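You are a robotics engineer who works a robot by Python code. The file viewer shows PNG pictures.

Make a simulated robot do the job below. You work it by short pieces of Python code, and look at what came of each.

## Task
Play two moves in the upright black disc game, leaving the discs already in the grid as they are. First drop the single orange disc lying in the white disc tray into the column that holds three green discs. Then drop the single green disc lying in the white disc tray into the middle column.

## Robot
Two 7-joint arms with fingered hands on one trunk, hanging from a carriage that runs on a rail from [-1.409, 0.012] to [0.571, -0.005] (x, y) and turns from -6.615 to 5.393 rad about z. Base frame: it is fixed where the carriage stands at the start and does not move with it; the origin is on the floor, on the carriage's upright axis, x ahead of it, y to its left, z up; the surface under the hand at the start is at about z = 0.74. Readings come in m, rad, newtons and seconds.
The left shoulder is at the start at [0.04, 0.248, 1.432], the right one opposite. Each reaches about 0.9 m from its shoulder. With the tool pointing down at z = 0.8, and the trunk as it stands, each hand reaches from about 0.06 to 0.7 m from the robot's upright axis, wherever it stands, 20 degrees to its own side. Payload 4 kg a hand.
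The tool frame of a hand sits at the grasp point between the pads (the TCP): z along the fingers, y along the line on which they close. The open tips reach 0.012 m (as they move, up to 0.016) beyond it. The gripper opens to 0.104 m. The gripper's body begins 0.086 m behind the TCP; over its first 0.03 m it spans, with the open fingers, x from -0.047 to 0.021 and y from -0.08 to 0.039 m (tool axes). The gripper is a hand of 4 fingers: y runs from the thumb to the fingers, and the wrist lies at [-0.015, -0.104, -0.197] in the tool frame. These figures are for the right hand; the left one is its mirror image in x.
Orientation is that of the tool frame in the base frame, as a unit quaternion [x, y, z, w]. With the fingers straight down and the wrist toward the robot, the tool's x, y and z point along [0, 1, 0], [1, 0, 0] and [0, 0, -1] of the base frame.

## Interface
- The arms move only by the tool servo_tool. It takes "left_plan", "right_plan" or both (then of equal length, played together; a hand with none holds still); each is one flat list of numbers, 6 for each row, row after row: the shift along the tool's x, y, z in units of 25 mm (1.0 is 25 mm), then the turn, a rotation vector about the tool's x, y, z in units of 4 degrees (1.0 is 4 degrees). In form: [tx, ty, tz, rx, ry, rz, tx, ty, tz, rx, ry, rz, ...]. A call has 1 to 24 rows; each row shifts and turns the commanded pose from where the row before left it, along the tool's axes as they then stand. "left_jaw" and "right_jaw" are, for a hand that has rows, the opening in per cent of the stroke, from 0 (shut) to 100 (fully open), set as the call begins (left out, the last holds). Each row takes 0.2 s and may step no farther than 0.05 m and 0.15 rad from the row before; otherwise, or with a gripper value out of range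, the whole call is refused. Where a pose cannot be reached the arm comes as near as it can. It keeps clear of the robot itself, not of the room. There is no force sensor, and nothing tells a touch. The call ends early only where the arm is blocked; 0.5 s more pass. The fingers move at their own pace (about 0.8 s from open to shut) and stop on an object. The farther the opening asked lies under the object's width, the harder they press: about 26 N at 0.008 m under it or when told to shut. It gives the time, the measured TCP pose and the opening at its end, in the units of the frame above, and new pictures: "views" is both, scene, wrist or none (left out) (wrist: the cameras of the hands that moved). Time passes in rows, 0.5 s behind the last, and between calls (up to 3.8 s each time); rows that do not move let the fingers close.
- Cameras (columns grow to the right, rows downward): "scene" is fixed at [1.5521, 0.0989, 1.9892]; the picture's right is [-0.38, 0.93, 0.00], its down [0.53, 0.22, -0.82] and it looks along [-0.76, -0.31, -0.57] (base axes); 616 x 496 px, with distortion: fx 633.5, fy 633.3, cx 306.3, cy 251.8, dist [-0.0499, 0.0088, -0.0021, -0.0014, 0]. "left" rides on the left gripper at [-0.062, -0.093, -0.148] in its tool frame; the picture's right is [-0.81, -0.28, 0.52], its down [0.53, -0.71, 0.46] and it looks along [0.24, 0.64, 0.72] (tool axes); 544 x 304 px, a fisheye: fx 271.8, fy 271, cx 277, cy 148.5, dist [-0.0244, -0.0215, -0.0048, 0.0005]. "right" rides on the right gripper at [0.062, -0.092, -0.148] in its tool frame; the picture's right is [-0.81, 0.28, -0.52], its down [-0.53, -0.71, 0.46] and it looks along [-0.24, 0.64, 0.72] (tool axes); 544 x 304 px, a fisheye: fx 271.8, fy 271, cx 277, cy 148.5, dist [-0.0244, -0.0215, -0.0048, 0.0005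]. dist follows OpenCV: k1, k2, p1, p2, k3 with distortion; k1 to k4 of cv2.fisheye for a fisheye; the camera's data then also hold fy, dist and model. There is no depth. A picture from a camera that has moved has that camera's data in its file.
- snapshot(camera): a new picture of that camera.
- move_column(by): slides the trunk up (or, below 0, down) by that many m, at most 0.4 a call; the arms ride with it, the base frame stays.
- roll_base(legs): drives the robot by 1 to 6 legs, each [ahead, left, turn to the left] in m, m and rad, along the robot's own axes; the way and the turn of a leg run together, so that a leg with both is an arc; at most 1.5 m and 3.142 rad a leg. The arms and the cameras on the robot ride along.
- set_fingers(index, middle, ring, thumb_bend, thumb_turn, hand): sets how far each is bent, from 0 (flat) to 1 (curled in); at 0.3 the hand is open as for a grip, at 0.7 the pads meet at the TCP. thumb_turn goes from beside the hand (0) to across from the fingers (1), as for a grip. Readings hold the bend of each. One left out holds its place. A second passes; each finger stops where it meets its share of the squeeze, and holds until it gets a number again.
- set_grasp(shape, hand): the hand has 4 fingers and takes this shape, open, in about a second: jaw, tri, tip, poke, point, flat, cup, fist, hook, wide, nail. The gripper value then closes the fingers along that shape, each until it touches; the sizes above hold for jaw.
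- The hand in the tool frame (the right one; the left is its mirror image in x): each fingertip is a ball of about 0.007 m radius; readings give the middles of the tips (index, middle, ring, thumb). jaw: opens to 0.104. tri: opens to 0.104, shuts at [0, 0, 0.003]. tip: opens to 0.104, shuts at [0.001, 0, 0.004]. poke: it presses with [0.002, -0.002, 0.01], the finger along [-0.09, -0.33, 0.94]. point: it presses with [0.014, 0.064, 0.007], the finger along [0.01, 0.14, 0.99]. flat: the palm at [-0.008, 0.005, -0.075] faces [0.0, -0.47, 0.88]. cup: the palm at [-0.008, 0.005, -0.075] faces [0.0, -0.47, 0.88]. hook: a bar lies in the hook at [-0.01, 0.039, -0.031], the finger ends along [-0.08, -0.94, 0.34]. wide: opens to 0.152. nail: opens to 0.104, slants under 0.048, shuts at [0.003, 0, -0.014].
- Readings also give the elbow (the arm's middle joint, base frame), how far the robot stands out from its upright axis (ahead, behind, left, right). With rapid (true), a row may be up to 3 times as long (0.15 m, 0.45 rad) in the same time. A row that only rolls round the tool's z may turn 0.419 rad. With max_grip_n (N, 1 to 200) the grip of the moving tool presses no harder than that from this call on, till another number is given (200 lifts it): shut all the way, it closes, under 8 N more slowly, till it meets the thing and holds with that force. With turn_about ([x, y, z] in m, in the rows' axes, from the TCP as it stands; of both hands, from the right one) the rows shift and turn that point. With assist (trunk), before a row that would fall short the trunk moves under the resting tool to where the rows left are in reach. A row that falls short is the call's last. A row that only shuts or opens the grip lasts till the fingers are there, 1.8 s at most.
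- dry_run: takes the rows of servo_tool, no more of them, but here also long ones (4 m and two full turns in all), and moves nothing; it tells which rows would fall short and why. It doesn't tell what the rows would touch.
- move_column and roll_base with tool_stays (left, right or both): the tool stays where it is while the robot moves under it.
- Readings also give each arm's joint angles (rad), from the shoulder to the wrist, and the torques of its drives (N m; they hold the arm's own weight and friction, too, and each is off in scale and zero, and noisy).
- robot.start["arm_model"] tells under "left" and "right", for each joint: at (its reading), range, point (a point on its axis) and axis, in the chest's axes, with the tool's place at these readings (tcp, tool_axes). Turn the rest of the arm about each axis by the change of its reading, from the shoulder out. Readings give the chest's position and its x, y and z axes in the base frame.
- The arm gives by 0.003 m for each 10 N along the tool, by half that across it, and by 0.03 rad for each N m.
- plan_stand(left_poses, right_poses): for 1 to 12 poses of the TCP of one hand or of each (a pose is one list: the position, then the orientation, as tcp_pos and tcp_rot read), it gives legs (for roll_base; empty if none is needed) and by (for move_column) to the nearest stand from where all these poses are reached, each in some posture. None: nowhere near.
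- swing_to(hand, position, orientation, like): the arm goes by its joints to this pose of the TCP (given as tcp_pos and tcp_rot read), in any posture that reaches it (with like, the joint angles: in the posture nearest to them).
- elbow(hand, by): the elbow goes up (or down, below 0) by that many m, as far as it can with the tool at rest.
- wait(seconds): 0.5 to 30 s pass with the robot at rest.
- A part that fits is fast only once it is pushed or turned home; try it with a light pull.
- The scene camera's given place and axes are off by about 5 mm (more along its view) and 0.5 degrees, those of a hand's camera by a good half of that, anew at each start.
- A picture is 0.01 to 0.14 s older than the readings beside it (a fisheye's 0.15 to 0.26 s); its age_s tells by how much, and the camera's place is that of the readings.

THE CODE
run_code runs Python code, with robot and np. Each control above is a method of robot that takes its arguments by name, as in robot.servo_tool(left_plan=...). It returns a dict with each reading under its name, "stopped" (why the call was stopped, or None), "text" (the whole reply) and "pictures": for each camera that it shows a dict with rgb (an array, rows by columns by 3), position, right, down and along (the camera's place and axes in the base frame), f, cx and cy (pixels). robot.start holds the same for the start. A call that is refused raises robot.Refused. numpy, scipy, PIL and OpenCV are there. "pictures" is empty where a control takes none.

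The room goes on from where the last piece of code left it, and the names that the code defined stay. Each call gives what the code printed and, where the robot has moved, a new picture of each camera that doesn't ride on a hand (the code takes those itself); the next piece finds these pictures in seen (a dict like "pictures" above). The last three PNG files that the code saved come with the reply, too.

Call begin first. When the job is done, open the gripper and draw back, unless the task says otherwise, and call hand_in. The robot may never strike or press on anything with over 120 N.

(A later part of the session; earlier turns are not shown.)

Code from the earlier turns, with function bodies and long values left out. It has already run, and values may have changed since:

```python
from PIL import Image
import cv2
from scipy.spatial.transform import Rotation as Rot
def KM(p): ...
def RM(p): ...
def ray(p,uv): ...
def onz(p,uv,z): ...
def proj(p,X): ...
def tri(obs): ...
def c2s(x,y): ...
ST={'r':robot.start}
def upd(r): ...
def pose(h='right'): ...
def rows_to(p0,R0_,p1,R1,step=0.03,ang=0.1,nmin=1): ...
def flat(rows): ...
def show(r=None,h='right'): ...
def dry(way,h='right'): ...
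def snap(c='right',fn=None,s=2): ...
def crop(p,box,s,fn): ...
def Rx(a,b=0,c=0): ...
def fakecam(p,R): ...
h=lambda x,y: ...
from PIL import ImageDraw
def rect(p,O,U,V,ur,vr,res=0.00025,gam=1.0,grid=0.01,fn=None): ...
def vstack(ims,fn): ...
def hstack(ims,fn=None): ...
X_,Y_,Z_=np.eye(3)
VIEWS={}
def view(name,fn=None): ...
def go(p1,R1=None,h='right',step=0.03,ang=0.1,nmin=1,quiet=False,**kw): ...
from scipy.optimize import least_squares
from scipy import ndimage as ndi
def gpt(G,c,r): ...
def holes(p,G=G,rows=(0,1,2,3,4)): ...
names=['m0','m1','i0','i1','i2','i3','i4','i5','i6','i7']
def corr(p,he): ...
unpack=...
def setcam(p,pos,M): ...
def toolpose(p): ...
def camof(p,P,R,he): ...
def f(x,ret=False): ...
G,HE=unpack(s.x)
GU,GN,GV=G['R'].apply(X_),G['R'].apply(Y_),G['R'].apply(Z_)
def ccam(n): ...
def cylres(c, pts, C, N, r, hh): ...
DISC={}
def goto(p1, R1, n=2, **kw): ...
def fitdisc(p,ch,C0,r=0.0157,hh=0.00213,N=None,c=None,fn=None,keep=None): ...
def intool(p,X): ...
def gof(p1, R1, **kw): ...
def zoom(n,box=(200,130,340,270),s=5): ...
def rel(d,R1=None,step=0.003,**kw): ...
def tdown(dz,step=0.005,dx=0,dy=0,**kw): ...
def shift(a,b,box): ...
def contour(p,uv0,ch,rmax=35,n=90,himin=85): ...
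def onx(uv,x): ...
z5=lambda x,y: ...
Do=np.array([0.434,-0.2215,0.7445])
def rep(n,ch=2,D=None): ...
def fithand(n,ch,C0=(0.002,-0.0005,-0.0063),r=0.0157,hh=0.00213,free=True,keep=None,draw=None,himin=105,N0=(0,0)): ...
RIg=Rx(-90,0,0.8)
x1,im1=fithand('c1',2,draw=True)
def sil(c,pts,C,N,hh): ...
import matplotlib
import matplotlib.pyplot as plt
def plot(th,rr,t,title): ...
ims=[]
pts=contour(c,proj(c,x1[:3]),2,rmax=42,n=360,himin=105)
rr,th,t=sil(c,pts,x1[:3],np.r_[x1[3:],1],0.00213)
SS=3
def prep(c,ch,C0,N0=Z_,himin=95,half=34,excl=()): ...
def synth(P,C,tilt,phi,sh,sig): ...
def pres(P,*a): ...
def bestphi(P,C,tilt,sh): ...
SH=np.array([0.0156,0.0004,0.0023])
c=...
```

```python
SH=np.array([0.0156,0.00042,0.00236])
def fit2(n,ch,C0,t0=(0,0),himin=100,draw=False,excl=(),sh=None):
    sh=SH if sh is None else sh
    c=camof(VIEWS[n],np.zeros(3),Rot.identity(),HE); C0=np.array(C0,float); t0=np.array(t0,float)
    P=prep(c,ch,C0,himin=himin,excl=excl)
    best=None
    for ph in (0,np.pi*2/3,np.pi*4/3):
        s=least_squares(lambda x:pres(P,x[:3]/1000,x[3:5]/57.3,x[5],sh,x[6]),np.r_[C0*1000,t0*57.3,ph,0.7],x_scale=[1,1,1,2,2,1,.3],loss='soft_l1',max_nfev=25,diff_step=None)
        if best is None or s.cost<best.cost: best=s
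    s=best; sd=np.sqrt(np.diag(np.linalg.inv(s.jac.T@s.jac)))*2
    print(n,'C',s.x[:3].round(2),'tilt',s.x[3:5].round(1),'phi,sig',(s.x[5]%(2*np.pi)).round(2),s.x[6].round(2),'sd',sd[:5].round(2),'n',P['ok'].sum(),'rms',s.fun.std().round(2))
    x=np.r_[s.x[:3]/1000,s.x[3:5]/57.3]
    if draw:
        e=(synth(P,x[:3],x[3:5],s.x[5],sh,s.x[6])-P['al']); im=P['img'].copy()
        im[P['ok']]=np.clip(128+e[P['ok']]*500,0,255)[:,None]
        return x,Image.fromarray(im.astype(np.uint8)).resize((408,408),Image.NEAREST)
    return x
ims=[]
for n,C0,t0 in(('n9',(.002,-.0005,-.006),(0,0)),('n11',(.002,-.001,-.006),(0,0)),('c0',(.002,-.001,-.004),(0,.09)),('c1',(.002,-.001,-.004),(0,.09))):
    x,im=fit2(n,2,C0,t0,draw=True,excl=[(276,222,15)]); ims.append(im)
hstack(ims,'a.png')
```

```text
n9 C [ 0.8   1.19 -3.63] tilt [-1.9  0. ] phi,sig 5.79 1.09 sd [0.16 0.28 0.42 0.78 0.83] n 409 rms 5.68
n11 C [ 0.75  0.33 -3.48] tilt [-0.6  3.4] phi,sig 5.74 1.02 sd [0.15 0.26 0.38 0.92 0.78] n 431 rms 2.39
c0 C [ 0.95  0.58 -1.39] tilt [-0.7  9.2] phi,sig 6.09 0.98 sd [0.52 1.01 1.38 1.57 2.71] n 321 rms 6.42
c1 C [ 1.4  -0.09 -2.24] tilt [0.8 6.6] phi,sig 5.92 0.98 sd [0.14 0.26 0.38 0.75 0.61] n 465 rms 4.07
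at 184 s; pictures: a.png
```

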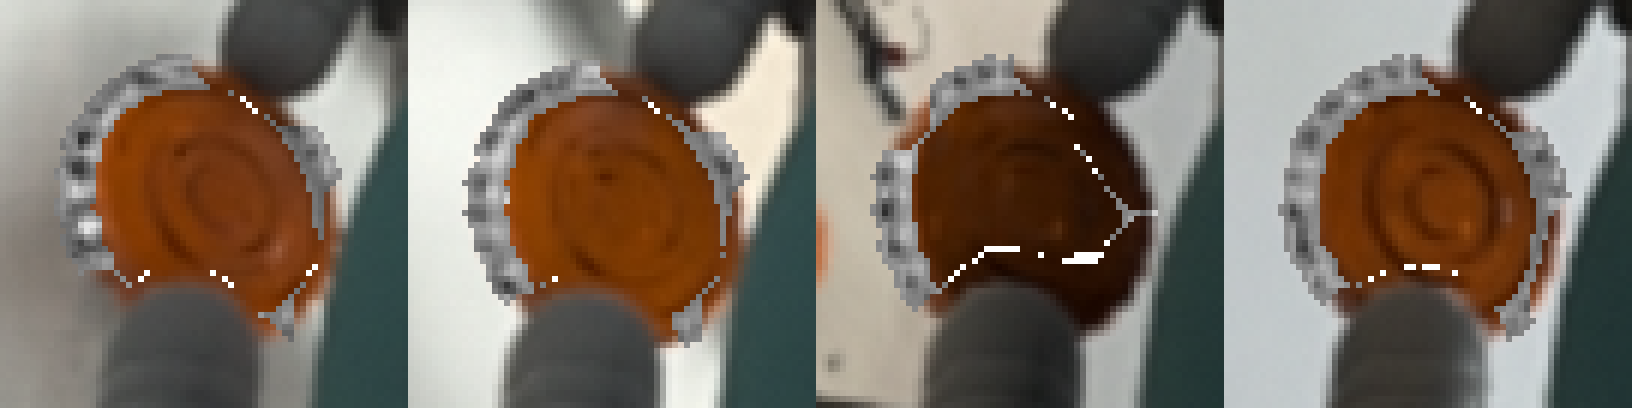

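```python
def pnp(n):
    v=VIEWS[n]; P,R=toolpose(v); d=np.zeros(6)
    for it in range(2):
        c=camof(v,P+d[:3],Rot.from_rotvec(d[3:])*R,HE); Hh=holes(c,G)
        fun=lambda d:np.r_[(proj(camof(v,P+d[:3],Rot.from_rotvec(d[3:])*R,HE),gpt(G,Hh[:,0],Hh[:,1]))-Hh[:,2:]).ravel()/0.12,d[:3]/0.001,d[3:]/0.0015]
        s=least_squares(fun,d,x_scale=0.001,loss='soft_l1',f_scale=2); d=s.x
    print('  pnp',len(Hh),'holes; corr mm/mrad',(d*1000).round(2),'rms',s.fun.std().round(2))
    return P+d[:3],Rot.from_rotvec(d[3:])*R
TOP=0.021
def ingrid(n,X,col):
    P,R=pnp(n); C=G['R'].inv().apply(P+R.apply(X[:3])-G['o']); N=G['R'].inv().apply(R.apply(np.r_[X[3:5],1]))
    e=C-[col*G['px'],0,TOP+0.016]
    print('  disc off slot: along %.2f across %.2f bottom above top %.2f mm; yaw %.1f lean %.1f deg'%(*(e*1000),np.degrees(N[0]),np.degrees(N[2])))
    return e,P,R
def handpose(X,col,h):
    N=np.r_[X[3:5],1]; N/=np.linalg.norm(N); ax=np.cross(N,Z_); Q=Rot.from_rotvec(ax)
    R=RIg*Q; return G['o']+G['R'].apply([col*G['px'],0,TOP+0.016+h])-R.apply(X[:3]),R
XD=np.array([0.0021,-0.0011,-0.0038,0.003,0.105])
p,R=handpose(XD,-1,0.03); gof(p+[0,0.03,0],R,step=0.01,ang=0.03); go(p,R,step=0.008)
view('d0'); ingrid('d0',XD,-1); fithand('d0',2,C0=XD[:3],keep=lambda q:np.hypot(q[:,0]-276,q[:,1]-222)>15)
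p,R=handpose(XD,-1,0.012); gof(p,R,step=0.005); view('d1','b.png'); ingrid('d1',XD,-1)
x,im=fithand('d1',2,C0=XD[:3],keep=lambda q:np.hypot(q[:,0]-276,q[:,1]-222)>15,draw=True); fit2('d1',2,XD[:3],XD[3:],excl=[(276,222,15)])
print(ST['r']['right_finger_gap'],shift(VIEWS['c1'],VIEWS['d1'],(252,170,302,212))); hstack([zoom('c1',(240,150,320,230),8),im],'a.png')
```

```text
t 185.8 pos [ 0.2751 -0.8282  1.0497] rot(vs down, deg) [-90.23   3.96  -3.51] gap 0.0252 q [-0.147, 1.897, -1.07, 1.778, -0.389, -1.325, 1.312] elbow [0.0641, -0.5643, 1.3892]
t 187.0 pos [ 0.2755 -0.8561  1.0494] rot(vs down, deg) [-89.87   3.78  -4.59] gap 0.0252 q [-0.143, 1.873, -1.072, 1.686, -0.4, -1.257, 1.346] elbow [0.0647, -0.5645, 1.383]
d0 camT [ 0.063  -0.0923 -0.1488] dR [-0.04 -0.05 -0.28] tcp [ 0.2753 -0.8559  1.0494]
  pnp 15 holes; corr mm/mrad [-0.53  0.42 -0.32 -1.78  2.7  -0.93] rms 1.04
  disc off slot: along 0.14 across 1.60 bottom above top 29.29 mm; yaw -0.2 lean -0.0 deg
d0 C [ 1.36  0.1  -2.36] tilt x,y deg [-0.6  4.6] sd [0.16 0.29 0.43] [0.7 0.6] 112 1.05
t 188.6 pos [ 0.2739 -0.8566  1.0318] rot(vs down, deg) [-90.27   4.32  -4.14] gap 0.0252 q [-0.148, 1.817, -1.061, 1.641, -0.421, -1.26, 1.326] elbow [0.0603, -0.5684, 1.3653]
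d1 camT [ 0.0612 -0.0932 -0.1472] dR [-0.11  0.05 -0.15] tcp [ 0.2741 -0.8564  1.0318]
  pnp 21 holes; corr mm/mrad [ 0.64  0.49 -1.06 -0.58  0.39 -1.66] rms 1.57
  disc off slot: along -0.39 across 0.37 bottom above top 11.83 mm; yaw -0.2 lean 0.2 deg
d1 C [ 1.37  0.15 -2.33] tilt x,y deg [-0.2  4.7] sd [0.17 0.31 0.45] [0.7 0.6] 114 1.2
d1 C [ 1.15  0.42 -1.91] tilt [0.1 4.7] phi,sig 5.65 0.94 sd [0.14 0.25 0.36 0.65 0.59] n 449 rms 3.37
0.0252 (array([ 0.18, -0.05], dtype=float32), 0.989)
at 189 s; pictures: scene, b.png, a.png
```

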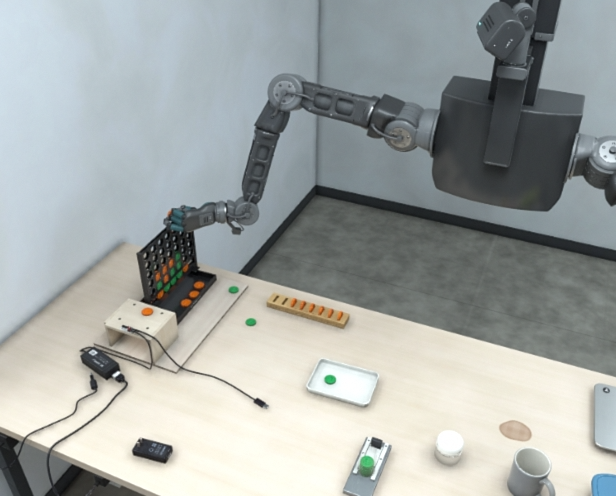

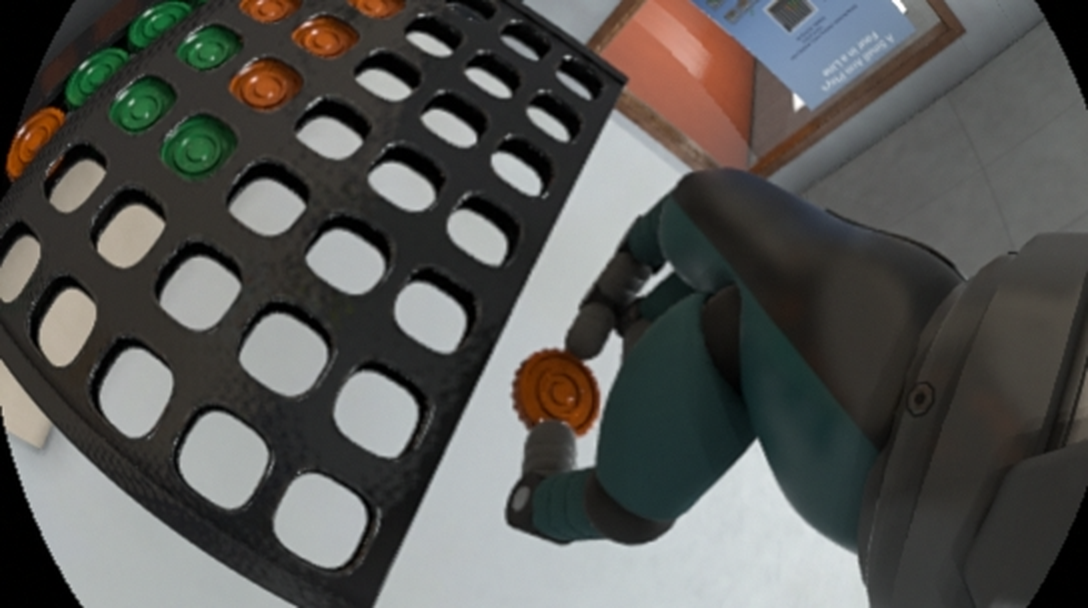

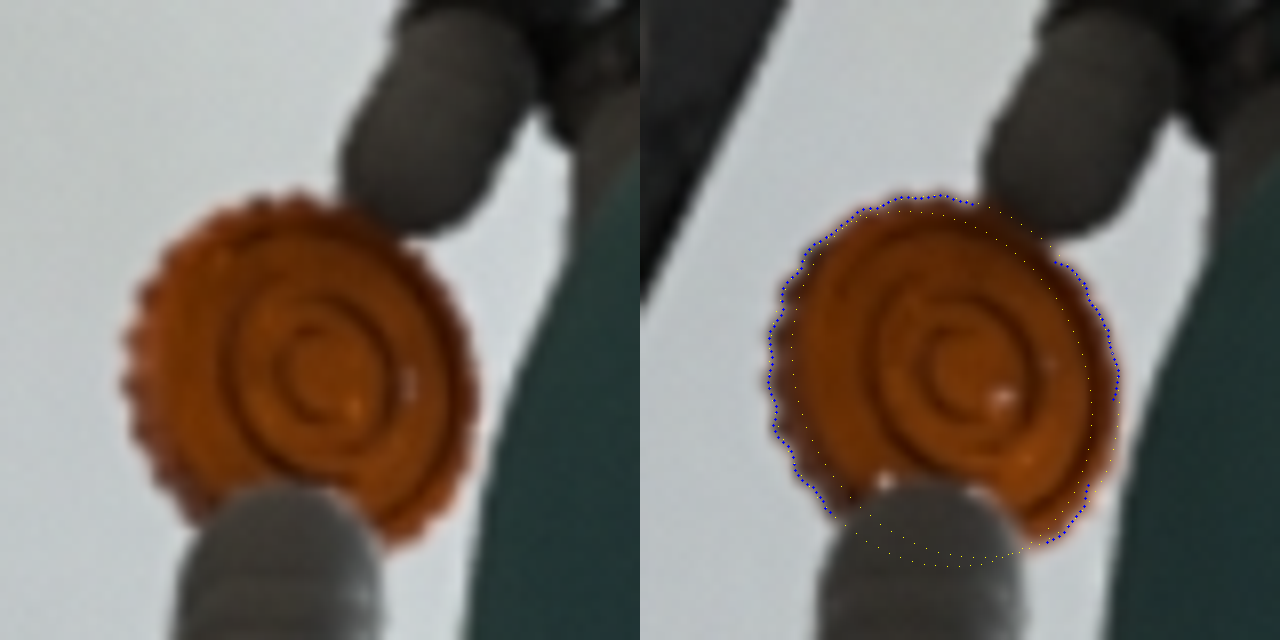

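```python
XD=np.array([0.00228,-0.00129,-0.0046,0.0,0.082])
BOX=(262,176,300,208)
def adjust(n,X,col,h,across=0.0,along=0.0,step=0.002,rot=True):
    # move by the difference between the pose measured against the grid and the wanted one
    e,P,R=ingrid(n,X,col); p1,R1=handpose(X,col,h); p1=p1+GN*across+GU*along
    if not rot: R1=R; p1=G['o']+G['R'].apply([col*G['px']+along,across,TOP+0.016+h])-R.apply(X[:3])
    upd(robot.servo_tool(right_plan=flat(rows_to(P,R,p1,R1,step,0.02))))
adjust('d1',XD,-1,0.005); view('d2'); print(shift(VIEWS['d1'],VIEWS['d2'],BOX))
adjust('d2',XD,-1,0.002,rot=False); view('d3'); print(shift(VIEWS['d1'],VIEWS['d3'],BOX)); ingrid('d3',XD,-1); print(ST['r']['right_joint torques'],ST['r']['right_finger_gap'])
hstack([zoom(n,(220,140,330,260),6) for n in('d2','d3')],'a.png')
```

```text
pnp 21 holes; corr mm/mrad [ 0.64  0.49 -1.06 -0.58  0.39 -1.66] rms 1.57
  disc off slot: along -0.50 across 1.19 bottom above top 11.64 mm; yaw -1.6 lean 0.4 deg
d2 camT [ 0.0619 -0.0924 -0.1467] dR [-0.05  0.07 -0.1 ] tcp [ 0.2758 -0.8586  1.0243]
(array([-0.18, -0.03], dtype=float32), 0.993)
  pnp 21 holes; corr mm/mrad [-0.39  0.9  -0.35 -1.27  1.25 -2.66] rms 1.63
  disc off slot: along 0.43 across -0.94 bottom above top 4.53 mm; yaw -0.2 lean 0.1 deg
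d3 camT [ 0.063  -0.0929 -0.1493] dR [ 0.07 -0.04 -0.02] tcp [ 0.2748 -0.8585  1.022 ]
(array([-0.23, -0.1 ], dtype=float32), 0.977)
  pnp 20 holes; corr mm/mrad [ 0.51  0.34  0.06 -0.84  1.52 -1.95] rms 1.56
  disc off slot: along 0.05 across -0.07 bottom above top 2.19 mm; yaw -0.2 lean 0.1 deg
[4.85, 26.09, 2.88, -3.48, -0.21, -1.28, -0.11] 0.0252
at 192 s; pictures: scene, a.png
```

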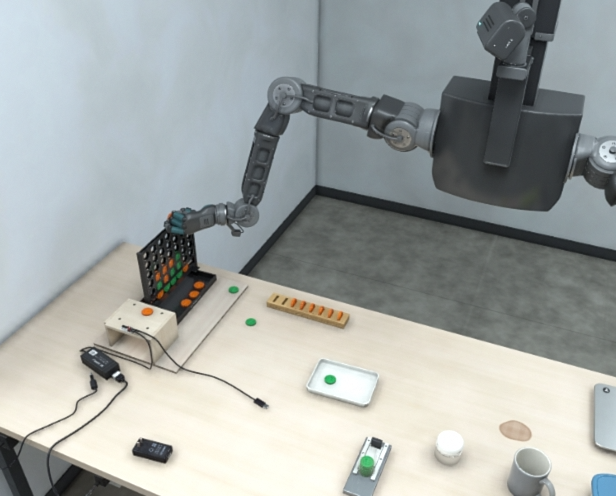

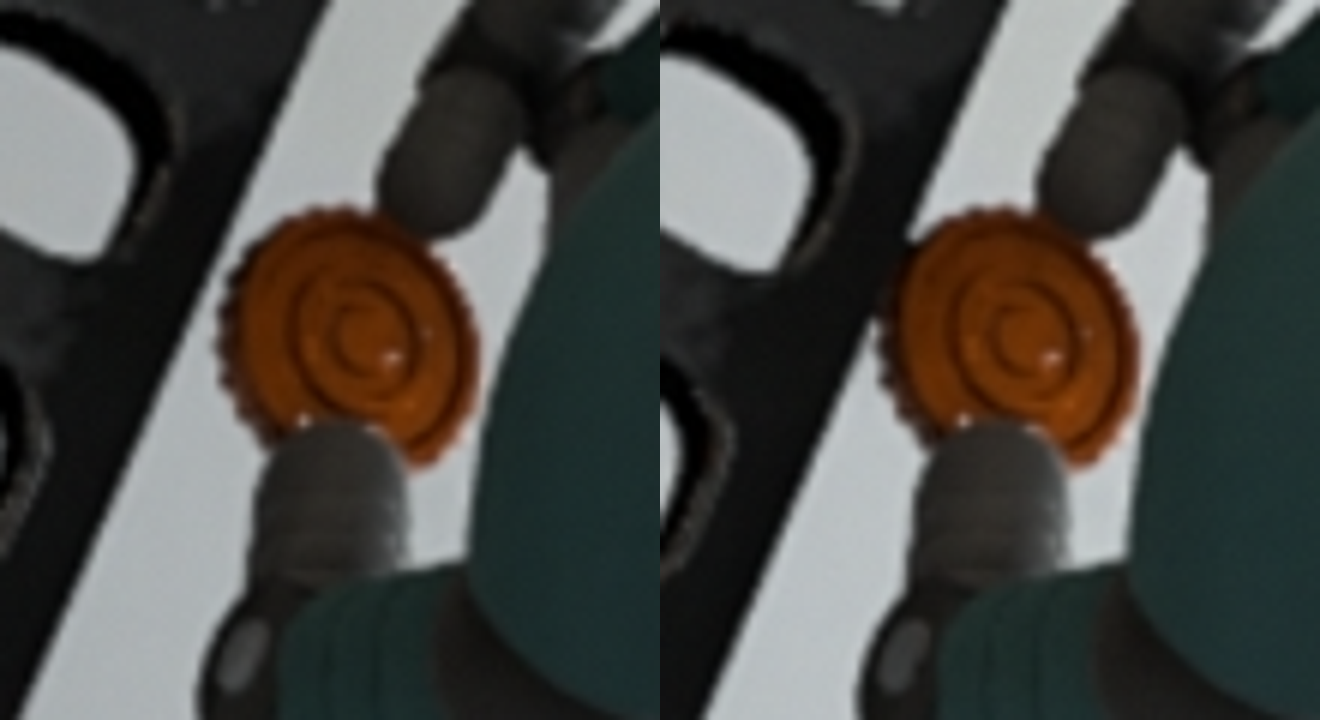

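```python
def outlines(p,G=G,rows=(0,1,2,3)):
    Hh=holes(p,G,rows); gray=p['rgb'].astype(np.float32).mean(2); out=[]
    rs=np.arange(0,45,0.1)
    for c,r,u,v in Hh:
        for a in np.arange(20)*2*np.pi/20:
            xs=u+rs*np.cos(a); ys=v+rs*np.sin(a); g=ndi.map_coordinates(gray,[ys,xs],order=1,mode='nearest')
            k=np.argmax(g<(g[:10].mean()+30)/2)
            if k<35 or k+30>len(rs): continue
            hi=g[k-35:k-22].mean(); lo=g[k+18:k+30].mean()
            if lo>75 or abs(hi-g[:10].mean())>18: continue
            j=k-20+np.argmax(g[k-20:]<(hi+lo)/2)
            if 2<xs[j]<541 and 2<ys[j]<301: out.append((c,r,xs[j]-0.05*np.cos(a),ys[j]-0.05*np.sin(a)))
    return np.array(out)
def ores(cam,O,g,hs,dc=None):
    a,b,ex,t,bias=hs
    d=g['R'].inv().apply(ray(cam,O[:,2:]) if dc is None else dc@RM(cam).T); o=g['R'].inv().apply(cam['position']-g['o']); best=None
    for y in(t,-t):
        L=(y-o[1])/d[:,1]; q=o+d*L[:,None]; x=q[:,0]-O[:,0]*g['px']; z=q[:,2]+O[:,1]*g['pz']
        f_=((np.abs(x/a)**ex+np.abs(z/b)**ex)**(1/ex)-1)*a; best=f_ if best is None else np.maximum(best,f_)
    return best/L*272-bias
names2=names+['c1','d0','d1','d2','d3']
OL={}; DC={}
for n in names2:
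    OL[n]=outlines(ccam(n)); DC[n]=ray(VIEWS[n],OL[n][:,2:])@RM(VIEWS[n])
TP={n:toolpose(VIEWS[n]) for n in names2}
def f2(x):
    g,he=unpack(x); out=[he[:3]/0.003,he[3:]/0.005]; hs=x[14:19]
    for i,n in enumerate(names2):
        d=x[19+6*i:25+6*i]; P,R=TP[n]; c=camof(VIEWS[n],P+d[:3],Rot.from_rotvec(d[3:])*R,he)
        out+=[ores(c,OL[n],g,hs,DC[n])/0.3,d[:3]/0.0005,d[3:]/0.001]
    return np.concatenate(out)
s=least_squares(f2,np.r_[G['o'],G['R'].as_rotvec(),G['px'],G['pz'],HE,0.0122,0.0122,3,0.0058,0,np.zeros(6*len(names2))],x_scale=np.r_[[1e-3]*16,1,1e-3,.3,[1e-3]*(6*len(names2))],loss='soft_l1',f_scale=1,max_nfev=25)
G2,HE2=unpack(s.x); HS=s.x[14:19]; sd=np.sqrt(np.diag(np.linalg.inv(s.jac.T@s.jac)))
print(G2['o'],np.degrees(G2['R'].as_rotvec()),G2['px'],G2['pz'],HE2[:3]*1000,np.degrees(HE2[3:]),HS*[1000,1000,1,1000,1],s.fun.std()); print(sd[:19]*1000)
for i,n in enumerate(names2):
    d=s.x[19+6*i:25+6*i]; P,R=TP[n]; c=camof(VIEWS[n],P+d[:3],Rot.from_rotvec(d[3:])*R,HE2); e=ores(c,OL[n],G2,HS)
    c0=camof(VIEWS[n],np.zeros(3),Rot.identity(),HE); Ccam=RM(c0).T@(XD[:3]-c0['position'])
    Cg=G2['R'].inv().apply(c['position']+RM(c)@Ccam-G2['o'])-[-G2['px'],0,TOP+0.016]
    print(n,len(e),e.std().round(2),(d*1000).round(1),(Cg*1000).round(2) if n[0]=='d' else '')
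```

```text
[ 0.3109 -0.8513  0.9803] [ 0.0112 -0.1309  0.7668] 0.03580311210992831 0.03204248660661054 [-1.6865 -0.896   0.2651] [-0.0775  0.134  -0.0357] [12.3412 12.321   2.9644  5.705   0.2152] 0.543888807976654
[ 1.13    0.7551  0.8802  1.6111  1.7195  1.5146  0.1185  0.1063  0.7927  1.0878  1.3397  1.5811  1.4778  1.7468  0.0442  0.0445 11.0991  0.0243
 21.211 ]
m0 293 0.17 [ 0.4 -0.3 -0.   0.6 -1.4  0.1] 
m1 418 0.16 [-0.4 -0.  -0.7 -0.1 -0.3 -0.3] 
i0 471 0.2 [ 0.   0.3 -0.6 -0.3 -0.6  0.1] 
i1 245 0.13 [ 0.5 -0.6  0.4 -0.8  0.3  0.5] 
i2 272 0.14 [ 0.1  0.1 -0.   1.  -0.7 -0.3] 
i3 230 0.13 [ 0.1 -0.4 -0.1 -0.5 -0.8  0. ] 
i4 387 0.18 [-0.5  0.1  0.2  0.3 -0.9 -0.8] 
i5 436 0.21 [-0.2 -0.3  1.   0.2 -0.1 -1.9] 
i6 480 0.16 [-0.3  0.2  0.9 -1.   0.3 -0.7] 
i7 300 0.13 [-0.1  0.   0.8 -0.1  0.2  0.1] 
c1 472 0.17 [ 0.1  0.2 -0.1 -0.2  0.5 -0.1] 
d0 278 0.13 [-0.5  0.1 -0.1  0.1  2.5  0.1] [-0.17  1.55 29.27]
d1 398 0.13 [ 0.8  0.  -1.   0.7 -0.1  1. ] [-0.64  0.14 11.69]
d2 400 0.14 [-0.1  0.5 -0.3 -0.2  1.   0.1] [ 0.31 -1.92  4.54]
d3 372 0.14 [ 0.8 -0.1  0.1 -0.1  1.4  1.4] [-0.07 -1.05  2.19]
at 192 s; pictures: none, as the robot has not moved
```

```python
HE1,G1=HE.copy(),G
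def rebase(X,heA,heB):
    v=VIEWS['d1']; a=camof(v,np.zeros(3),Rot.identity(),heA); b=camof(v,np.zeros(3),Rot.identity(),heB)
    C=b['position']+RM(b)@RM(a).T@(X[:3]-a['position']); N=RM(b)@RM(a).T@np.r_[X[3:5],1]
    return np.r_[C,N[:2]/N[2]]
XD=rebase(XD,HE1,HE2); print(XD); HE=HE2; G=G2
GU,GN,GV=G['R'].apply(X_),G['R'].apply(Y_),G['R'].apply(Z_); RIg=Rx(-90,0,0.77)
def pnp(n):
    v=VIEWS[n]; P,R=toolpose(v); d=np.zeros(6); O=outlines(camof(v,P,R,HE),G)
    fun=lambda d:np.r_[ores(camof(v,P+d[:3],Rot.from_rotvec(d[3:])*R,HE),O,G,HS)/0.3,d[:3]/0.001,d[3:]/0.0015]
    s=least_squares(fun,d,x_scale=0.001,loss='soft_l1',f_scale=1); d=s.x
    print('  pnp',len(O),'corr',(d*1000).round(1),'rms',s.fun.std().round(2))
    return P+d[:3],Rot.from_rotvec(d[3:])*R
adjust('d3',XD,-1,0.001,rot=False); view('d4'); print(shift(VIEWS['d3'],VIEWS['d4'],BOX))
prev='d4'
for i,h_ in enumerate((0.0002,-0.0006,-0.0014)):
    adjust(prev,XD,-1,h_,rot=False); n='d%d'%(5+i); view(n); sh=shift(VIEWS['d4'],VIEWS[n],BOX); print('shift',sh,ST['r']['right_finger_gap'],ST['r']['right_joint torques']); prev=n
    if np.abs(sh[0]).max()>0.3: break
ingrid(prev,XD,-1)
hstack([zoom(n,(220,140,330,260),6) for n in('d4',prev)],'a.png')
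```

```text
[ 0.0022 -0.0008 -0.0054  0.0023  0.0846]
  pnp 372 corr [ 0.8 -0.1  0.1 -0.1  1.4  1.4] rms 0.46
  disc off slot: along -0.07 across -1.05 bottom above top 2.19 mm; yaw 0.2 lean -0.1 deg
d4 camT [ 0.0627 -0.0918 -0.1487] dR [-0.08 -0.08 -0.11] tcp [ 0.2747 -0.8567  1.0202]
(array([0.11, 0.01], dtype=float32), 0.931)
  pnp 359 corr [-0.2 -0.6 -0.4  0.1  0.5 -0. ] rms 0.47
  disc off slot: along -0.48 across -0.08 bottom above top 0.05 mm; yaw 0.2 lean -0.1 deg
d5 camT [ 0.0633 -0.0925 -0.1477] dR [ 0.09 -0.01 -0.07] tcp [ 0.2759 -0.8556  1.0204]
shift (array([-0.01,  0.  ], dtype=float32), 0.999) 0.0252 [5.03, 26.04, 2.83, -3.29, -0.23, -1.28, -0.11]
  pnp 357 corr [ 0.1 -0.9 -0.  -0.2  1.3  1.6] rms 0.47
  disc off slot: along 0.49 across 0.12 bottom above top 0.27 mm; yaw 0.2 lean -0.1 deg
d6 camT [ 0.0614 -0.0929 -0.1486] dR [-0.04 -0.09 -0.07] tcp [ 0.2751 -0.8565  1.0192]
shift (array([-0.02,  0.  ], dtype=float32), 0.999) 0.0253 [4.58, 27.05, 2.68, -3.46, -0.16, -1.26, -0.12]
  pnp 358 corr [-0.  -0.9  0.1 -0.1  0.6  0.2] rms 0.47
  disc off slot: along -0.45 across -0.12 bottom above top 0.17 mm; yaw 0.2 lean -0.1 deg
d7 camT [ 0.0616 -0.0922 -0.1503] dR [ 0.1  -0.09 -0.1 ] tcp [ 0.2751 -0.8569  1.0174]
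shift (array([ 0.25, -0.33], dtype=float32), 0.952) 0.0253 [4.28, 27.02, 2.76, -3.5, -0.2, -1.3, -0.09]
  pnp 360 corr [ 0.7 -0.8 -0.1  0.6  0.6  1.4] rms 0.45
  disc off slot: along 0.52 across 0.27 bottom above top -1.90 mm; yaw 0.2 lean -0.1 deg
at 196 s; pictures: scene, a.png
```

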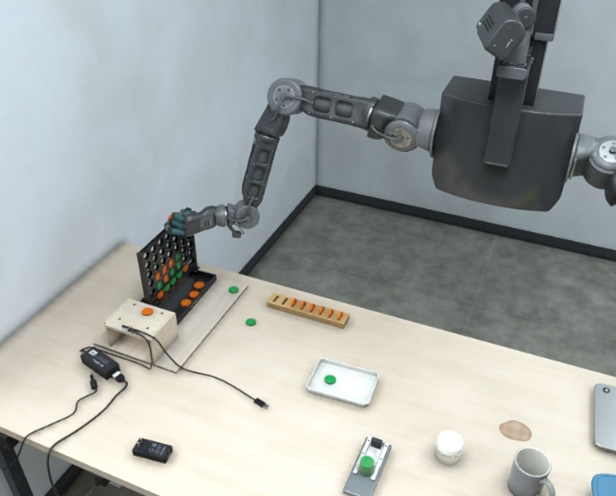

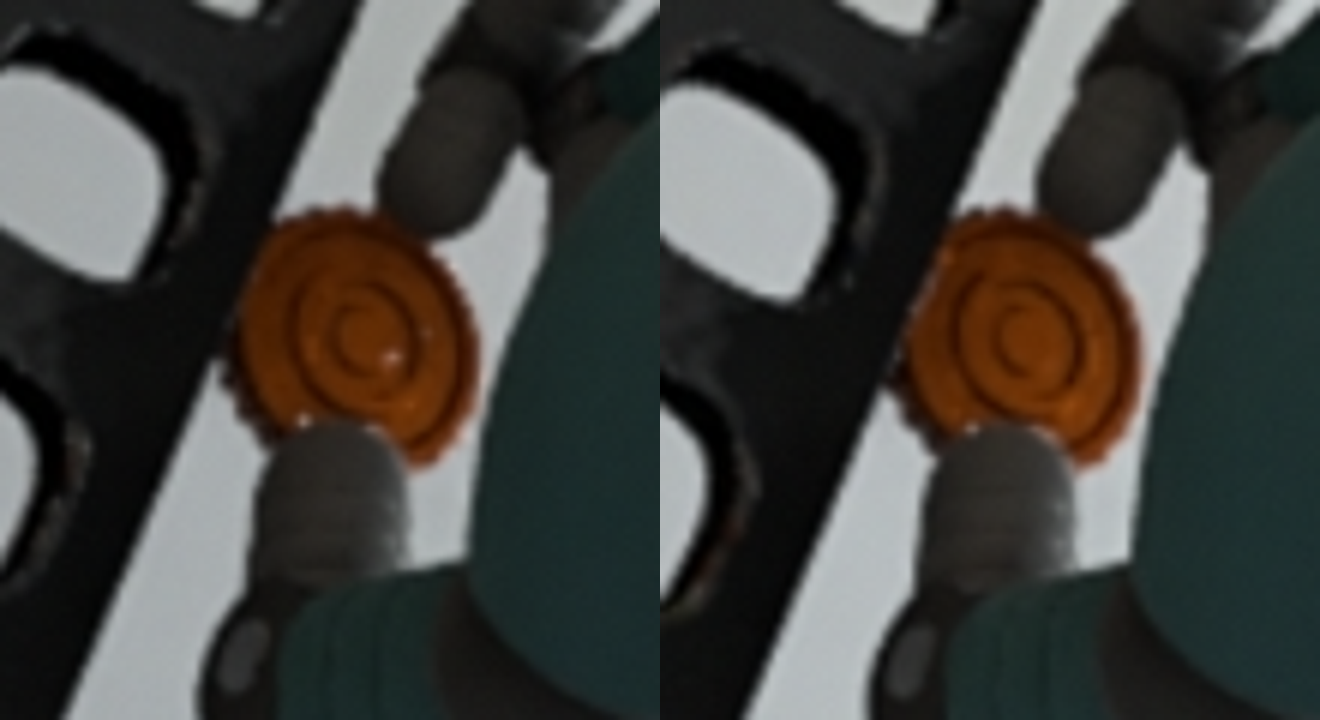

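```python
def mshift(a,b,mask,motion=cv2.MOTION_TRANSLATION,ch=None):
    f_=lambda v:(v['rgb'].astype(np.float32).mean(2) if ch is None else v['rgb'][...,ch].astype(np.float32))
    A,B=f_(VIEWS[a]),f_(VIEWS[b]); ys,xs=np.nonzero(mask); c0=np.array([xs.mean(),ys.mean()]); Q=np.c_[xs,ys]-c0
    def fun(x):
        M=x[4:8].reshape(2,2) if len(x)>4 else np.zeros((2,2)); q=np.c_[xs,ys]+x[:2]+Q@M.T
        return ndi.map_coordinates(B,[q[:,1],q[:,0]],order=3)*x[2]+x[3]-A[ys,xs]
    s=least_squares(fun,[0,0,1,0]+([0]*4 if motion=='aff' else []),loss='soft_l1',f_scale=4,x_scale='jac',diff_step=None)
    return s.x[:2].round(2),(s.x[4:].round(3) if motion=='aff' else '')
gx,gy=np.meshgrid(np.arange(544),np.arange(304))
circ=lambda x,y,r:np.hypot(gx-x,gy-y)<r
for a,b in(('d4','d6'),('d6','d7')):
    print(a,b,'thumb',mshift(a,b,circ(268,226,9)|circ(284,230,6)),'knuckle',mshift(a,b,circ(259,250,11)),'index',mshift(a,b,circ(291,167,12)&(gy<173)),'face',mshift(a,b,circ(279.5,197,12),'aff'),'top rim',mshift(a,b,(circ(293,185,6)|circ(297,200,6)|circ(294,213,5))))
A=VIEWS['d6']['rgb'].astype(float); B=VIEWS['d7']['rgb'].astype(float)
Dd=dict(VIEWS['d7'],rgb=np.clip(128+3*(B-A*(B[150:300,330:420].mean()/A[150:300,330:420].mean())),0,255).astype(np.uint8))
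hstack([zoom('d6',(240,150,320,270),6),zoom('d7',(240,150,320,270),6),zoom(Dd,(240,150,320,270),6)],'a.png')
c0=camof(VIEWS['d7'],np.zeros(3),Rot.identity(),HE); print([ (proj(c0,XD[:3]+d*0.001)-proj(c0,XD[:3])).round(2) for d in np.eye(3)])
```

```text
d4 d6 thumb (array([ 0., -0.]), '') knuckle (array([0., 0.]), '') index (array([-0.,  0.]), '') face (array([ 0.  , -0.01]), array([-0.001, -0.003,  0.007,  0.004])) top rim (array([0.  , 0.01]), '')
d6 d7 thumb (array([1.33, 0.22]), '') knuckle (array([ 0., -0.]), '') index (array([-0.01, -0.61]), '') face (array([0.22, 0.01]), array([ 0.007, -0.016,  0.046,  0.002])) top rim (array([0.35, 0.08]), '')
[array([-1.23, -0.72]), array([ 0.41, -1.22]), array([-0.79,  0.47])]
at 196 s; pictures: a.png
```

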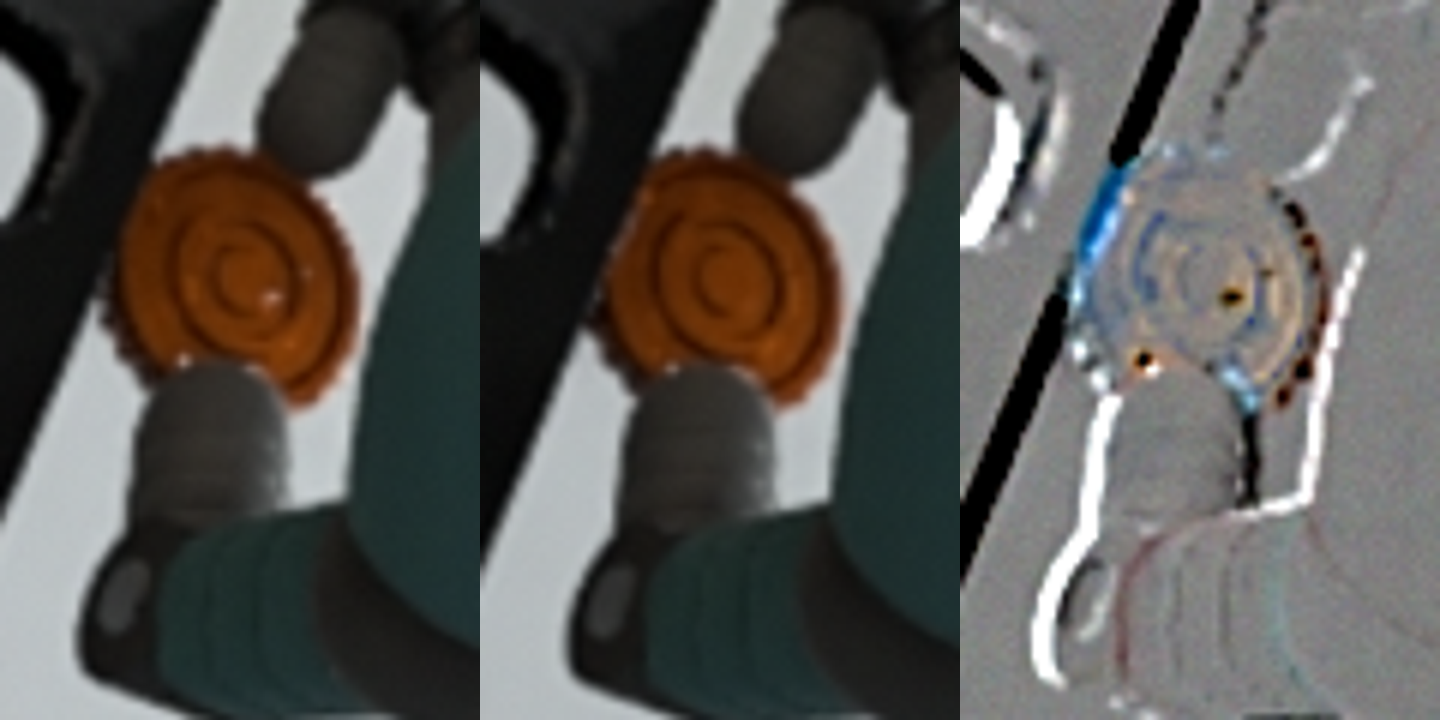

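```python
def topedge(n):
    P,R=pnp(n); c=camof(VIEWS[n],P,R,HE); g=c['rgb'].astype(np.float32).mean(2); out=[]
    for x in (-0.08,-0.07,-0.06,0.01,0.02,0.03,0.04):
        zs=np.arange(0.018,0.024,0.00002); uv=proj(c,G['o']+G['R'].apply(np.c_[np.full(len(zs),x),np.full(len(zs),0.006),zs]))
        v=ndi.map_coordinates(g,[uv[:,1],uv[:,0]],order=1); out.append(zs[np.argmax(v>(v[:30].mean()+v[-30:].mean())/2)]*1000)
    return np.round(out,2)
print(topedge('d1'))
adjust('d7',XD,-1,0.0008,across=0.0003,rot=False); view('d8')
adjust('d8',XD,-1,0.0008,across=0.002,rot=False); view('d9')
def moved(a,b):
    t=mshift(a,b,circ(268,226,9)|circ(284,230,6))[0]; r_=mshift(a,b,(circ(293,185,6)|circ(297,200,6)|circ(294,213,5)))[0]
    print('  moved',a,b,'thumb',t,'rim',r_,'gap',ST['r']['right_finger_gap']); return max(np.abs(t).max(),np.abs(r_).max())
moved('d6','d8'); moved('d6','d9'); ingrid('d9',XD,-1)
hstack([zoom(n,(220,140,330,260),6) for n in('d6','d9')],'a.png')
```

```text
pnp 398 corr [ 0.8 -0.  -1.   0.9 -0.   1. ] rms 0.44
[21.18 21.18 21.12 21.14 21.18 21.14 21.14]
  pnp 360 corr [ 0.7 -0.8 -0.1  0.6  0.6  1.4] rms 0.45
  disc off slot: along 0.52 across 0.27 bottom above top -1.90 mm; yaw 0.2 lean -0.1 deg
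d8 camT [ 0.0635 -0.0914 -0.1484] dR [ 0.06 -0.06 -0.09] tcp [ 0.2748 -0.8565  1.0212]
  pnp 357 corr [-0.3 -0.9  0.7 -0.   0.4  1.3] rms 0.45
  disc off slot: along -0.33 across -0.37 bottom above top 1.67 mm; yaw 0.2 lean -0.1 deg
d9 camT [ 0.0607 -0.0914 -0.149 ] dR [-0.01 -0.03 -0.07] tcp [ 0.2742 -0.8542  1.0186]
  moved d6 d8 thumb [1.33 0.36] rim [0.42 0.03] gap 0.0253
  moved d6 d9 thumb [1.38 0.29] rim [ 0.4  -0.02] gap 0.0253
  pnp 356 corr [-0.1 -0.1  0.6 -0.2  0.7  0.3] rms 0.44
  disc off slot: along -0.66 across 3.03 bottom above top 0.36 mm; yaw 0.2 lean -0.1 deg
at 199 s; pictures: scene, a.png
```

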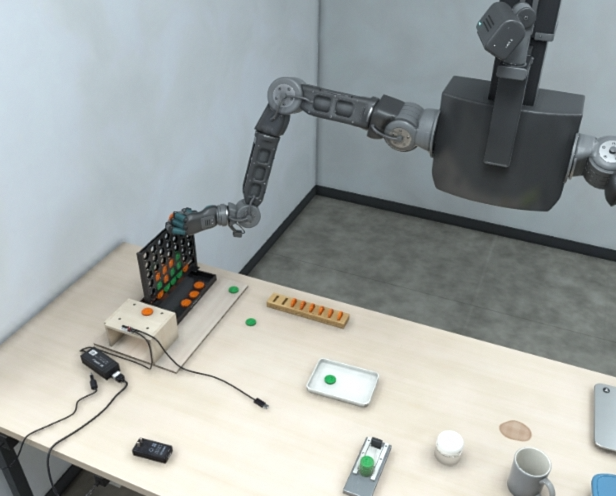

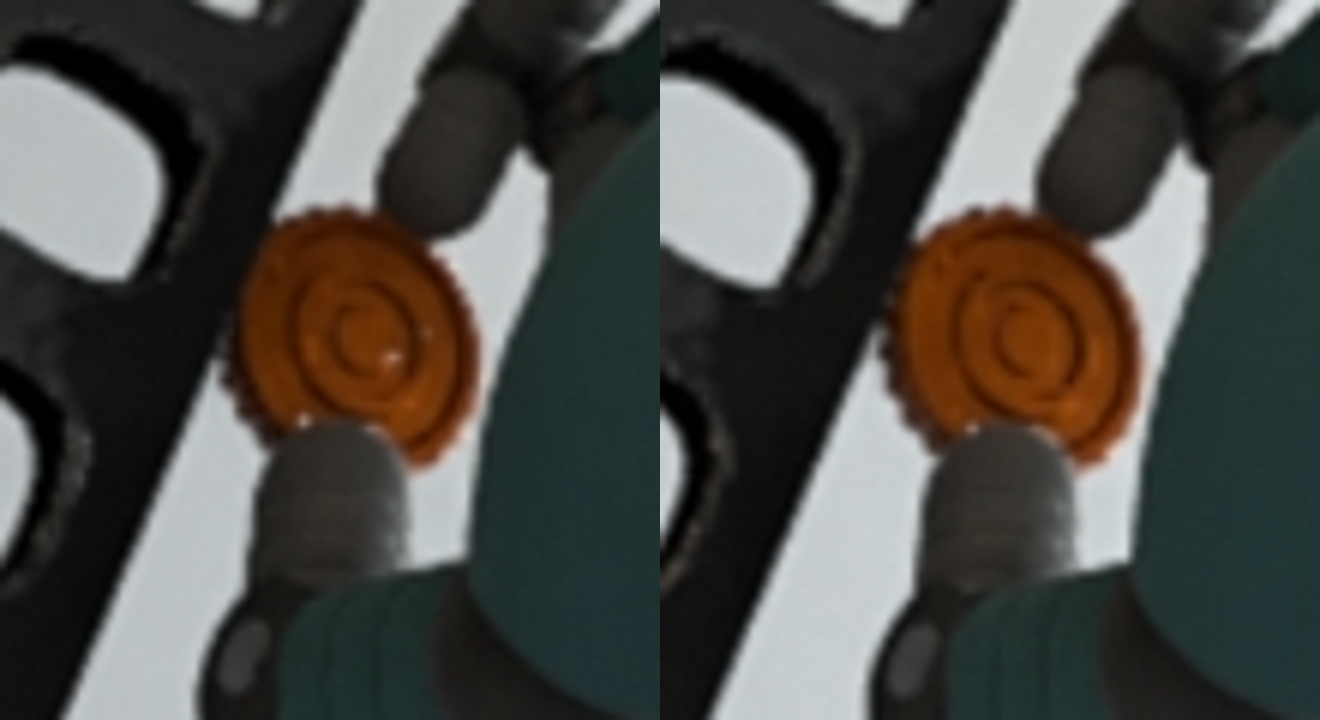

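```python
TOP=0.02115
XD=np.array([0.0009,0.0006,-0.0031,0.0023,0.0846])
def stepdown(n_prev,n_new,X,col,dz,gain=0.4):
    e,P,R=ingrid(n_prev,X,col)
    d=-GV*dz-(GU*e[0]*gain if abs(e[0])>0.0005 else 0)-(GN*e[1]*gain if abs(e[1])>0.0005 else 0)
    t=R.inv().apply(d); tdown(t[2],dx=t[0],dy=t[1],step=0.001); view(n_new)
prev='d9'
for i in range(5):
    n='e%d'%i; stepdown(prev,n,XD,-1,0.001); m=moved('d9',n); prev=n
    if m>0.3: break
ingrid(prev,XD,-1)
hstack([zoom(n,(220,140,330,260),6) for n in('d9',prev)],'a.png')
```

```text
pnp 356 corr [-0.1 -0.1  0.6 -0.2  0.7  0.3] rms 0.44
  disc off slot: along 0.60 across 0.63 bottom above top 1.51 mm; yaw 0.2 lean -0.1 deg
e0 camT [ 0.0617 -0.0917 -0.1494] dR [-0.01 -0.05 -0.16] tcp [ 0.2742 -0.8553  1.0204]
  moved d9 e0 thumb [-0.3  -0.03] rim [0. 0.] gap 0.0253
  pnp 355 corr [ 0.1 -0.1 -0.8  0.4 -0.   0.7] rms 0.45
  disc off slot: along 0.63 across -0.18 bottom above top 1.44 mm; yaw 0.2 lean -0.1 deg
e1 camT [ 0.0627 -0.0921 -0.1487] dR [-0.07 -0.09 -0.08] tcp [ 0.2752 -0.8552  1.019 ]
  moved d9 e1 thumb [-0.23 -0.07] rim [-0.   0.5] gap 0.025
  pnp 360 corr [-0.3 -0.5  0.   0.  -0.   0.5] rms 0.44
  disc off slot: along 1.07 across -0.88 bottom above top 0.39 mm; yaw 0.2 lean -0.1 deg
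at 202 s; pictures: scene, a.png
```

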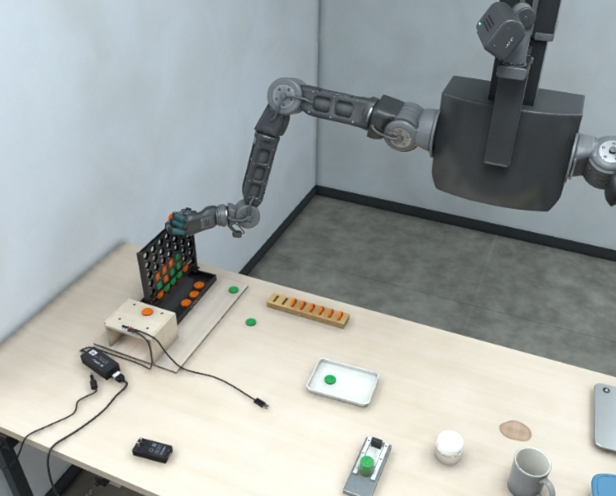

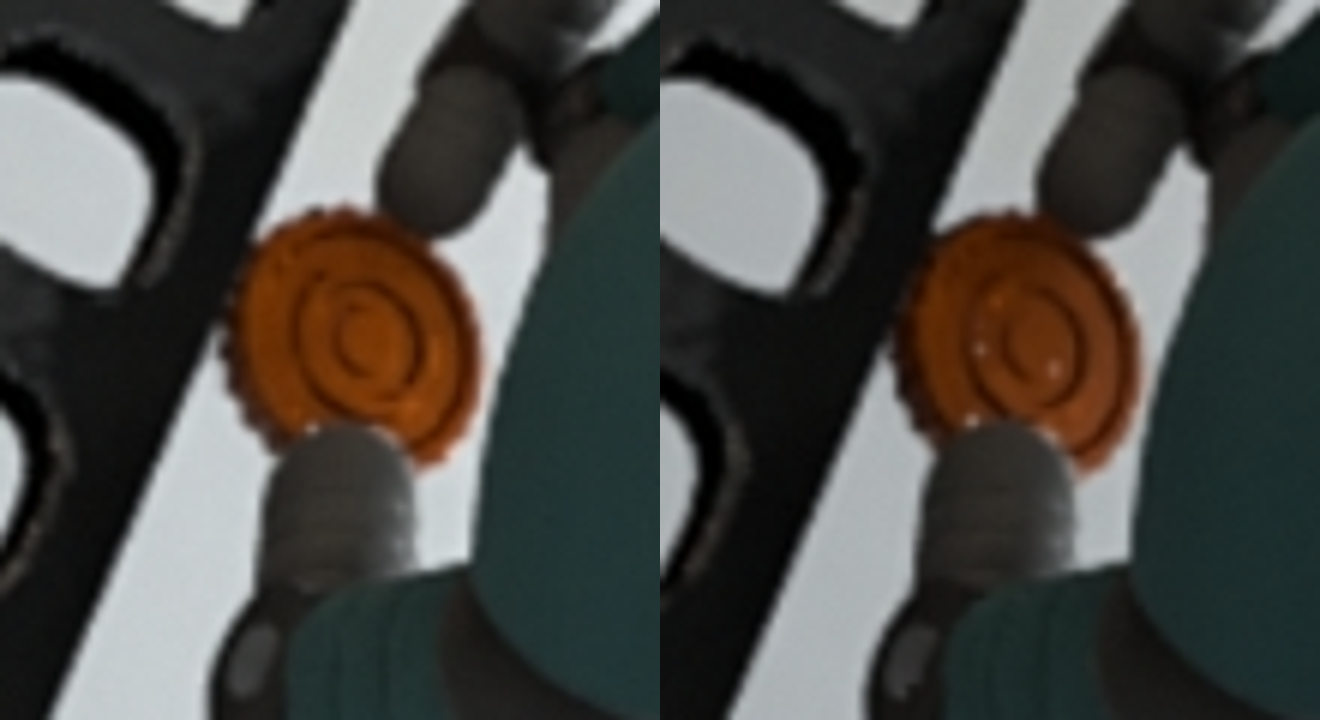

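```python
tdown(0,dx=-0.004,step=0.002); view('e2'); moved('e1','e2'); moved('d6','e2')
nx=np.array([0.863,0.505]); ny=np.array([-0.505,0.863])
for a,b in(('d6','d7'),('d6','d8'),('d6','d9'),('d6','e0'),('d6','e1'),('d6','e2'),('d6','d1')):
    t,M=mshift(a,b,circ(279.5,196,13),'aff',ch=0); M=M.reshape(2,2); print(a,b,t,'strain x %.3f y %.3f rot %.3f'%(nx@M@nx,ny@M@ny,(M[1,0]-M[0,1])/2))
tdown(0,dx=-0.008,step=0.002); view('e3'); moved('e2','e3')
kp=lambda q:np.hypot(q[:,0]-276,q[:,1]-222)>15
x,im=fithand('e3',2,C0=XD[:3],keep=kp,draw=True); fit2('e3',2,XD[:3],XD[3:],excl=[(276,222,15)])
x1,im1=fithand('d1',2,C0=XD[:3],keep=kp,draw=True); hstack([im1,im],'a.png')
```

```text
e2 camT [ 0.0621 -0.0929 -0.1471] dR [ 0.09 -0.09 -0.1 ] tcp [ 0.275  -0.8534  1.0216]
  moved e1 e2 thumb [-0.28 -1.28] rim [0. 0.] gap 0.025
  moved d6 e2 thumb [ 0. -0.] rim [-0.    0.15] gap 0.025
d6 d7 [0.42 0.06] strain x -0.004 y 0.004 rot -0.011
d6 d8 [0.12 0.02] strain x -0.002 y -0.003 rot 0.002
d6 d9 [0.09 0.01] strain x 0.011 y -0.003 rot -0.007
d6 e0 [0.14 0.04] strain x 0.033 y -0.024 rot 0.035
d6 e1 [-0.18 -0.31] strain x 0.181 y 0.013 rot -0.091
d6 e2 [0. 0.] strain x 0.000 y 0.000 rot 0.000
d6 d1 [ 0. -0.] strain x 0.003 y 0.002 rot 0.000
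e3 camT [ 0.0625 -0.0928 -0.1482] dR [-0.07 -0.08 -0.2 ] tcp [ 0.2739 -0.8538  1.0306]
  moved e2 e3 thumb [0.11 0.03] rim [ 0.   -0.01] gap 0.025
e3 C [ 0.39 -0.13 -3.29] tilt x,y deg [2.9 5.3] sd [0.19 0.34 0.49] [0.7 0.6] 111 1.02
e3 C [ 0.23 -0.01 -3.1 ] tilt [3. 5.] phi,sig 0.78 0.97 sd [0.17 0.3  0.42 0.81 0.68] n 420 rms 6.27
d1 C [ 1.24  0.66 -3.02] tilt x,y deg [-0.3  4.5] sd [0.18 0.32 0.47] [0.7 0.6] 113 1.18
at 205 s; pictures: scene, a.png
```

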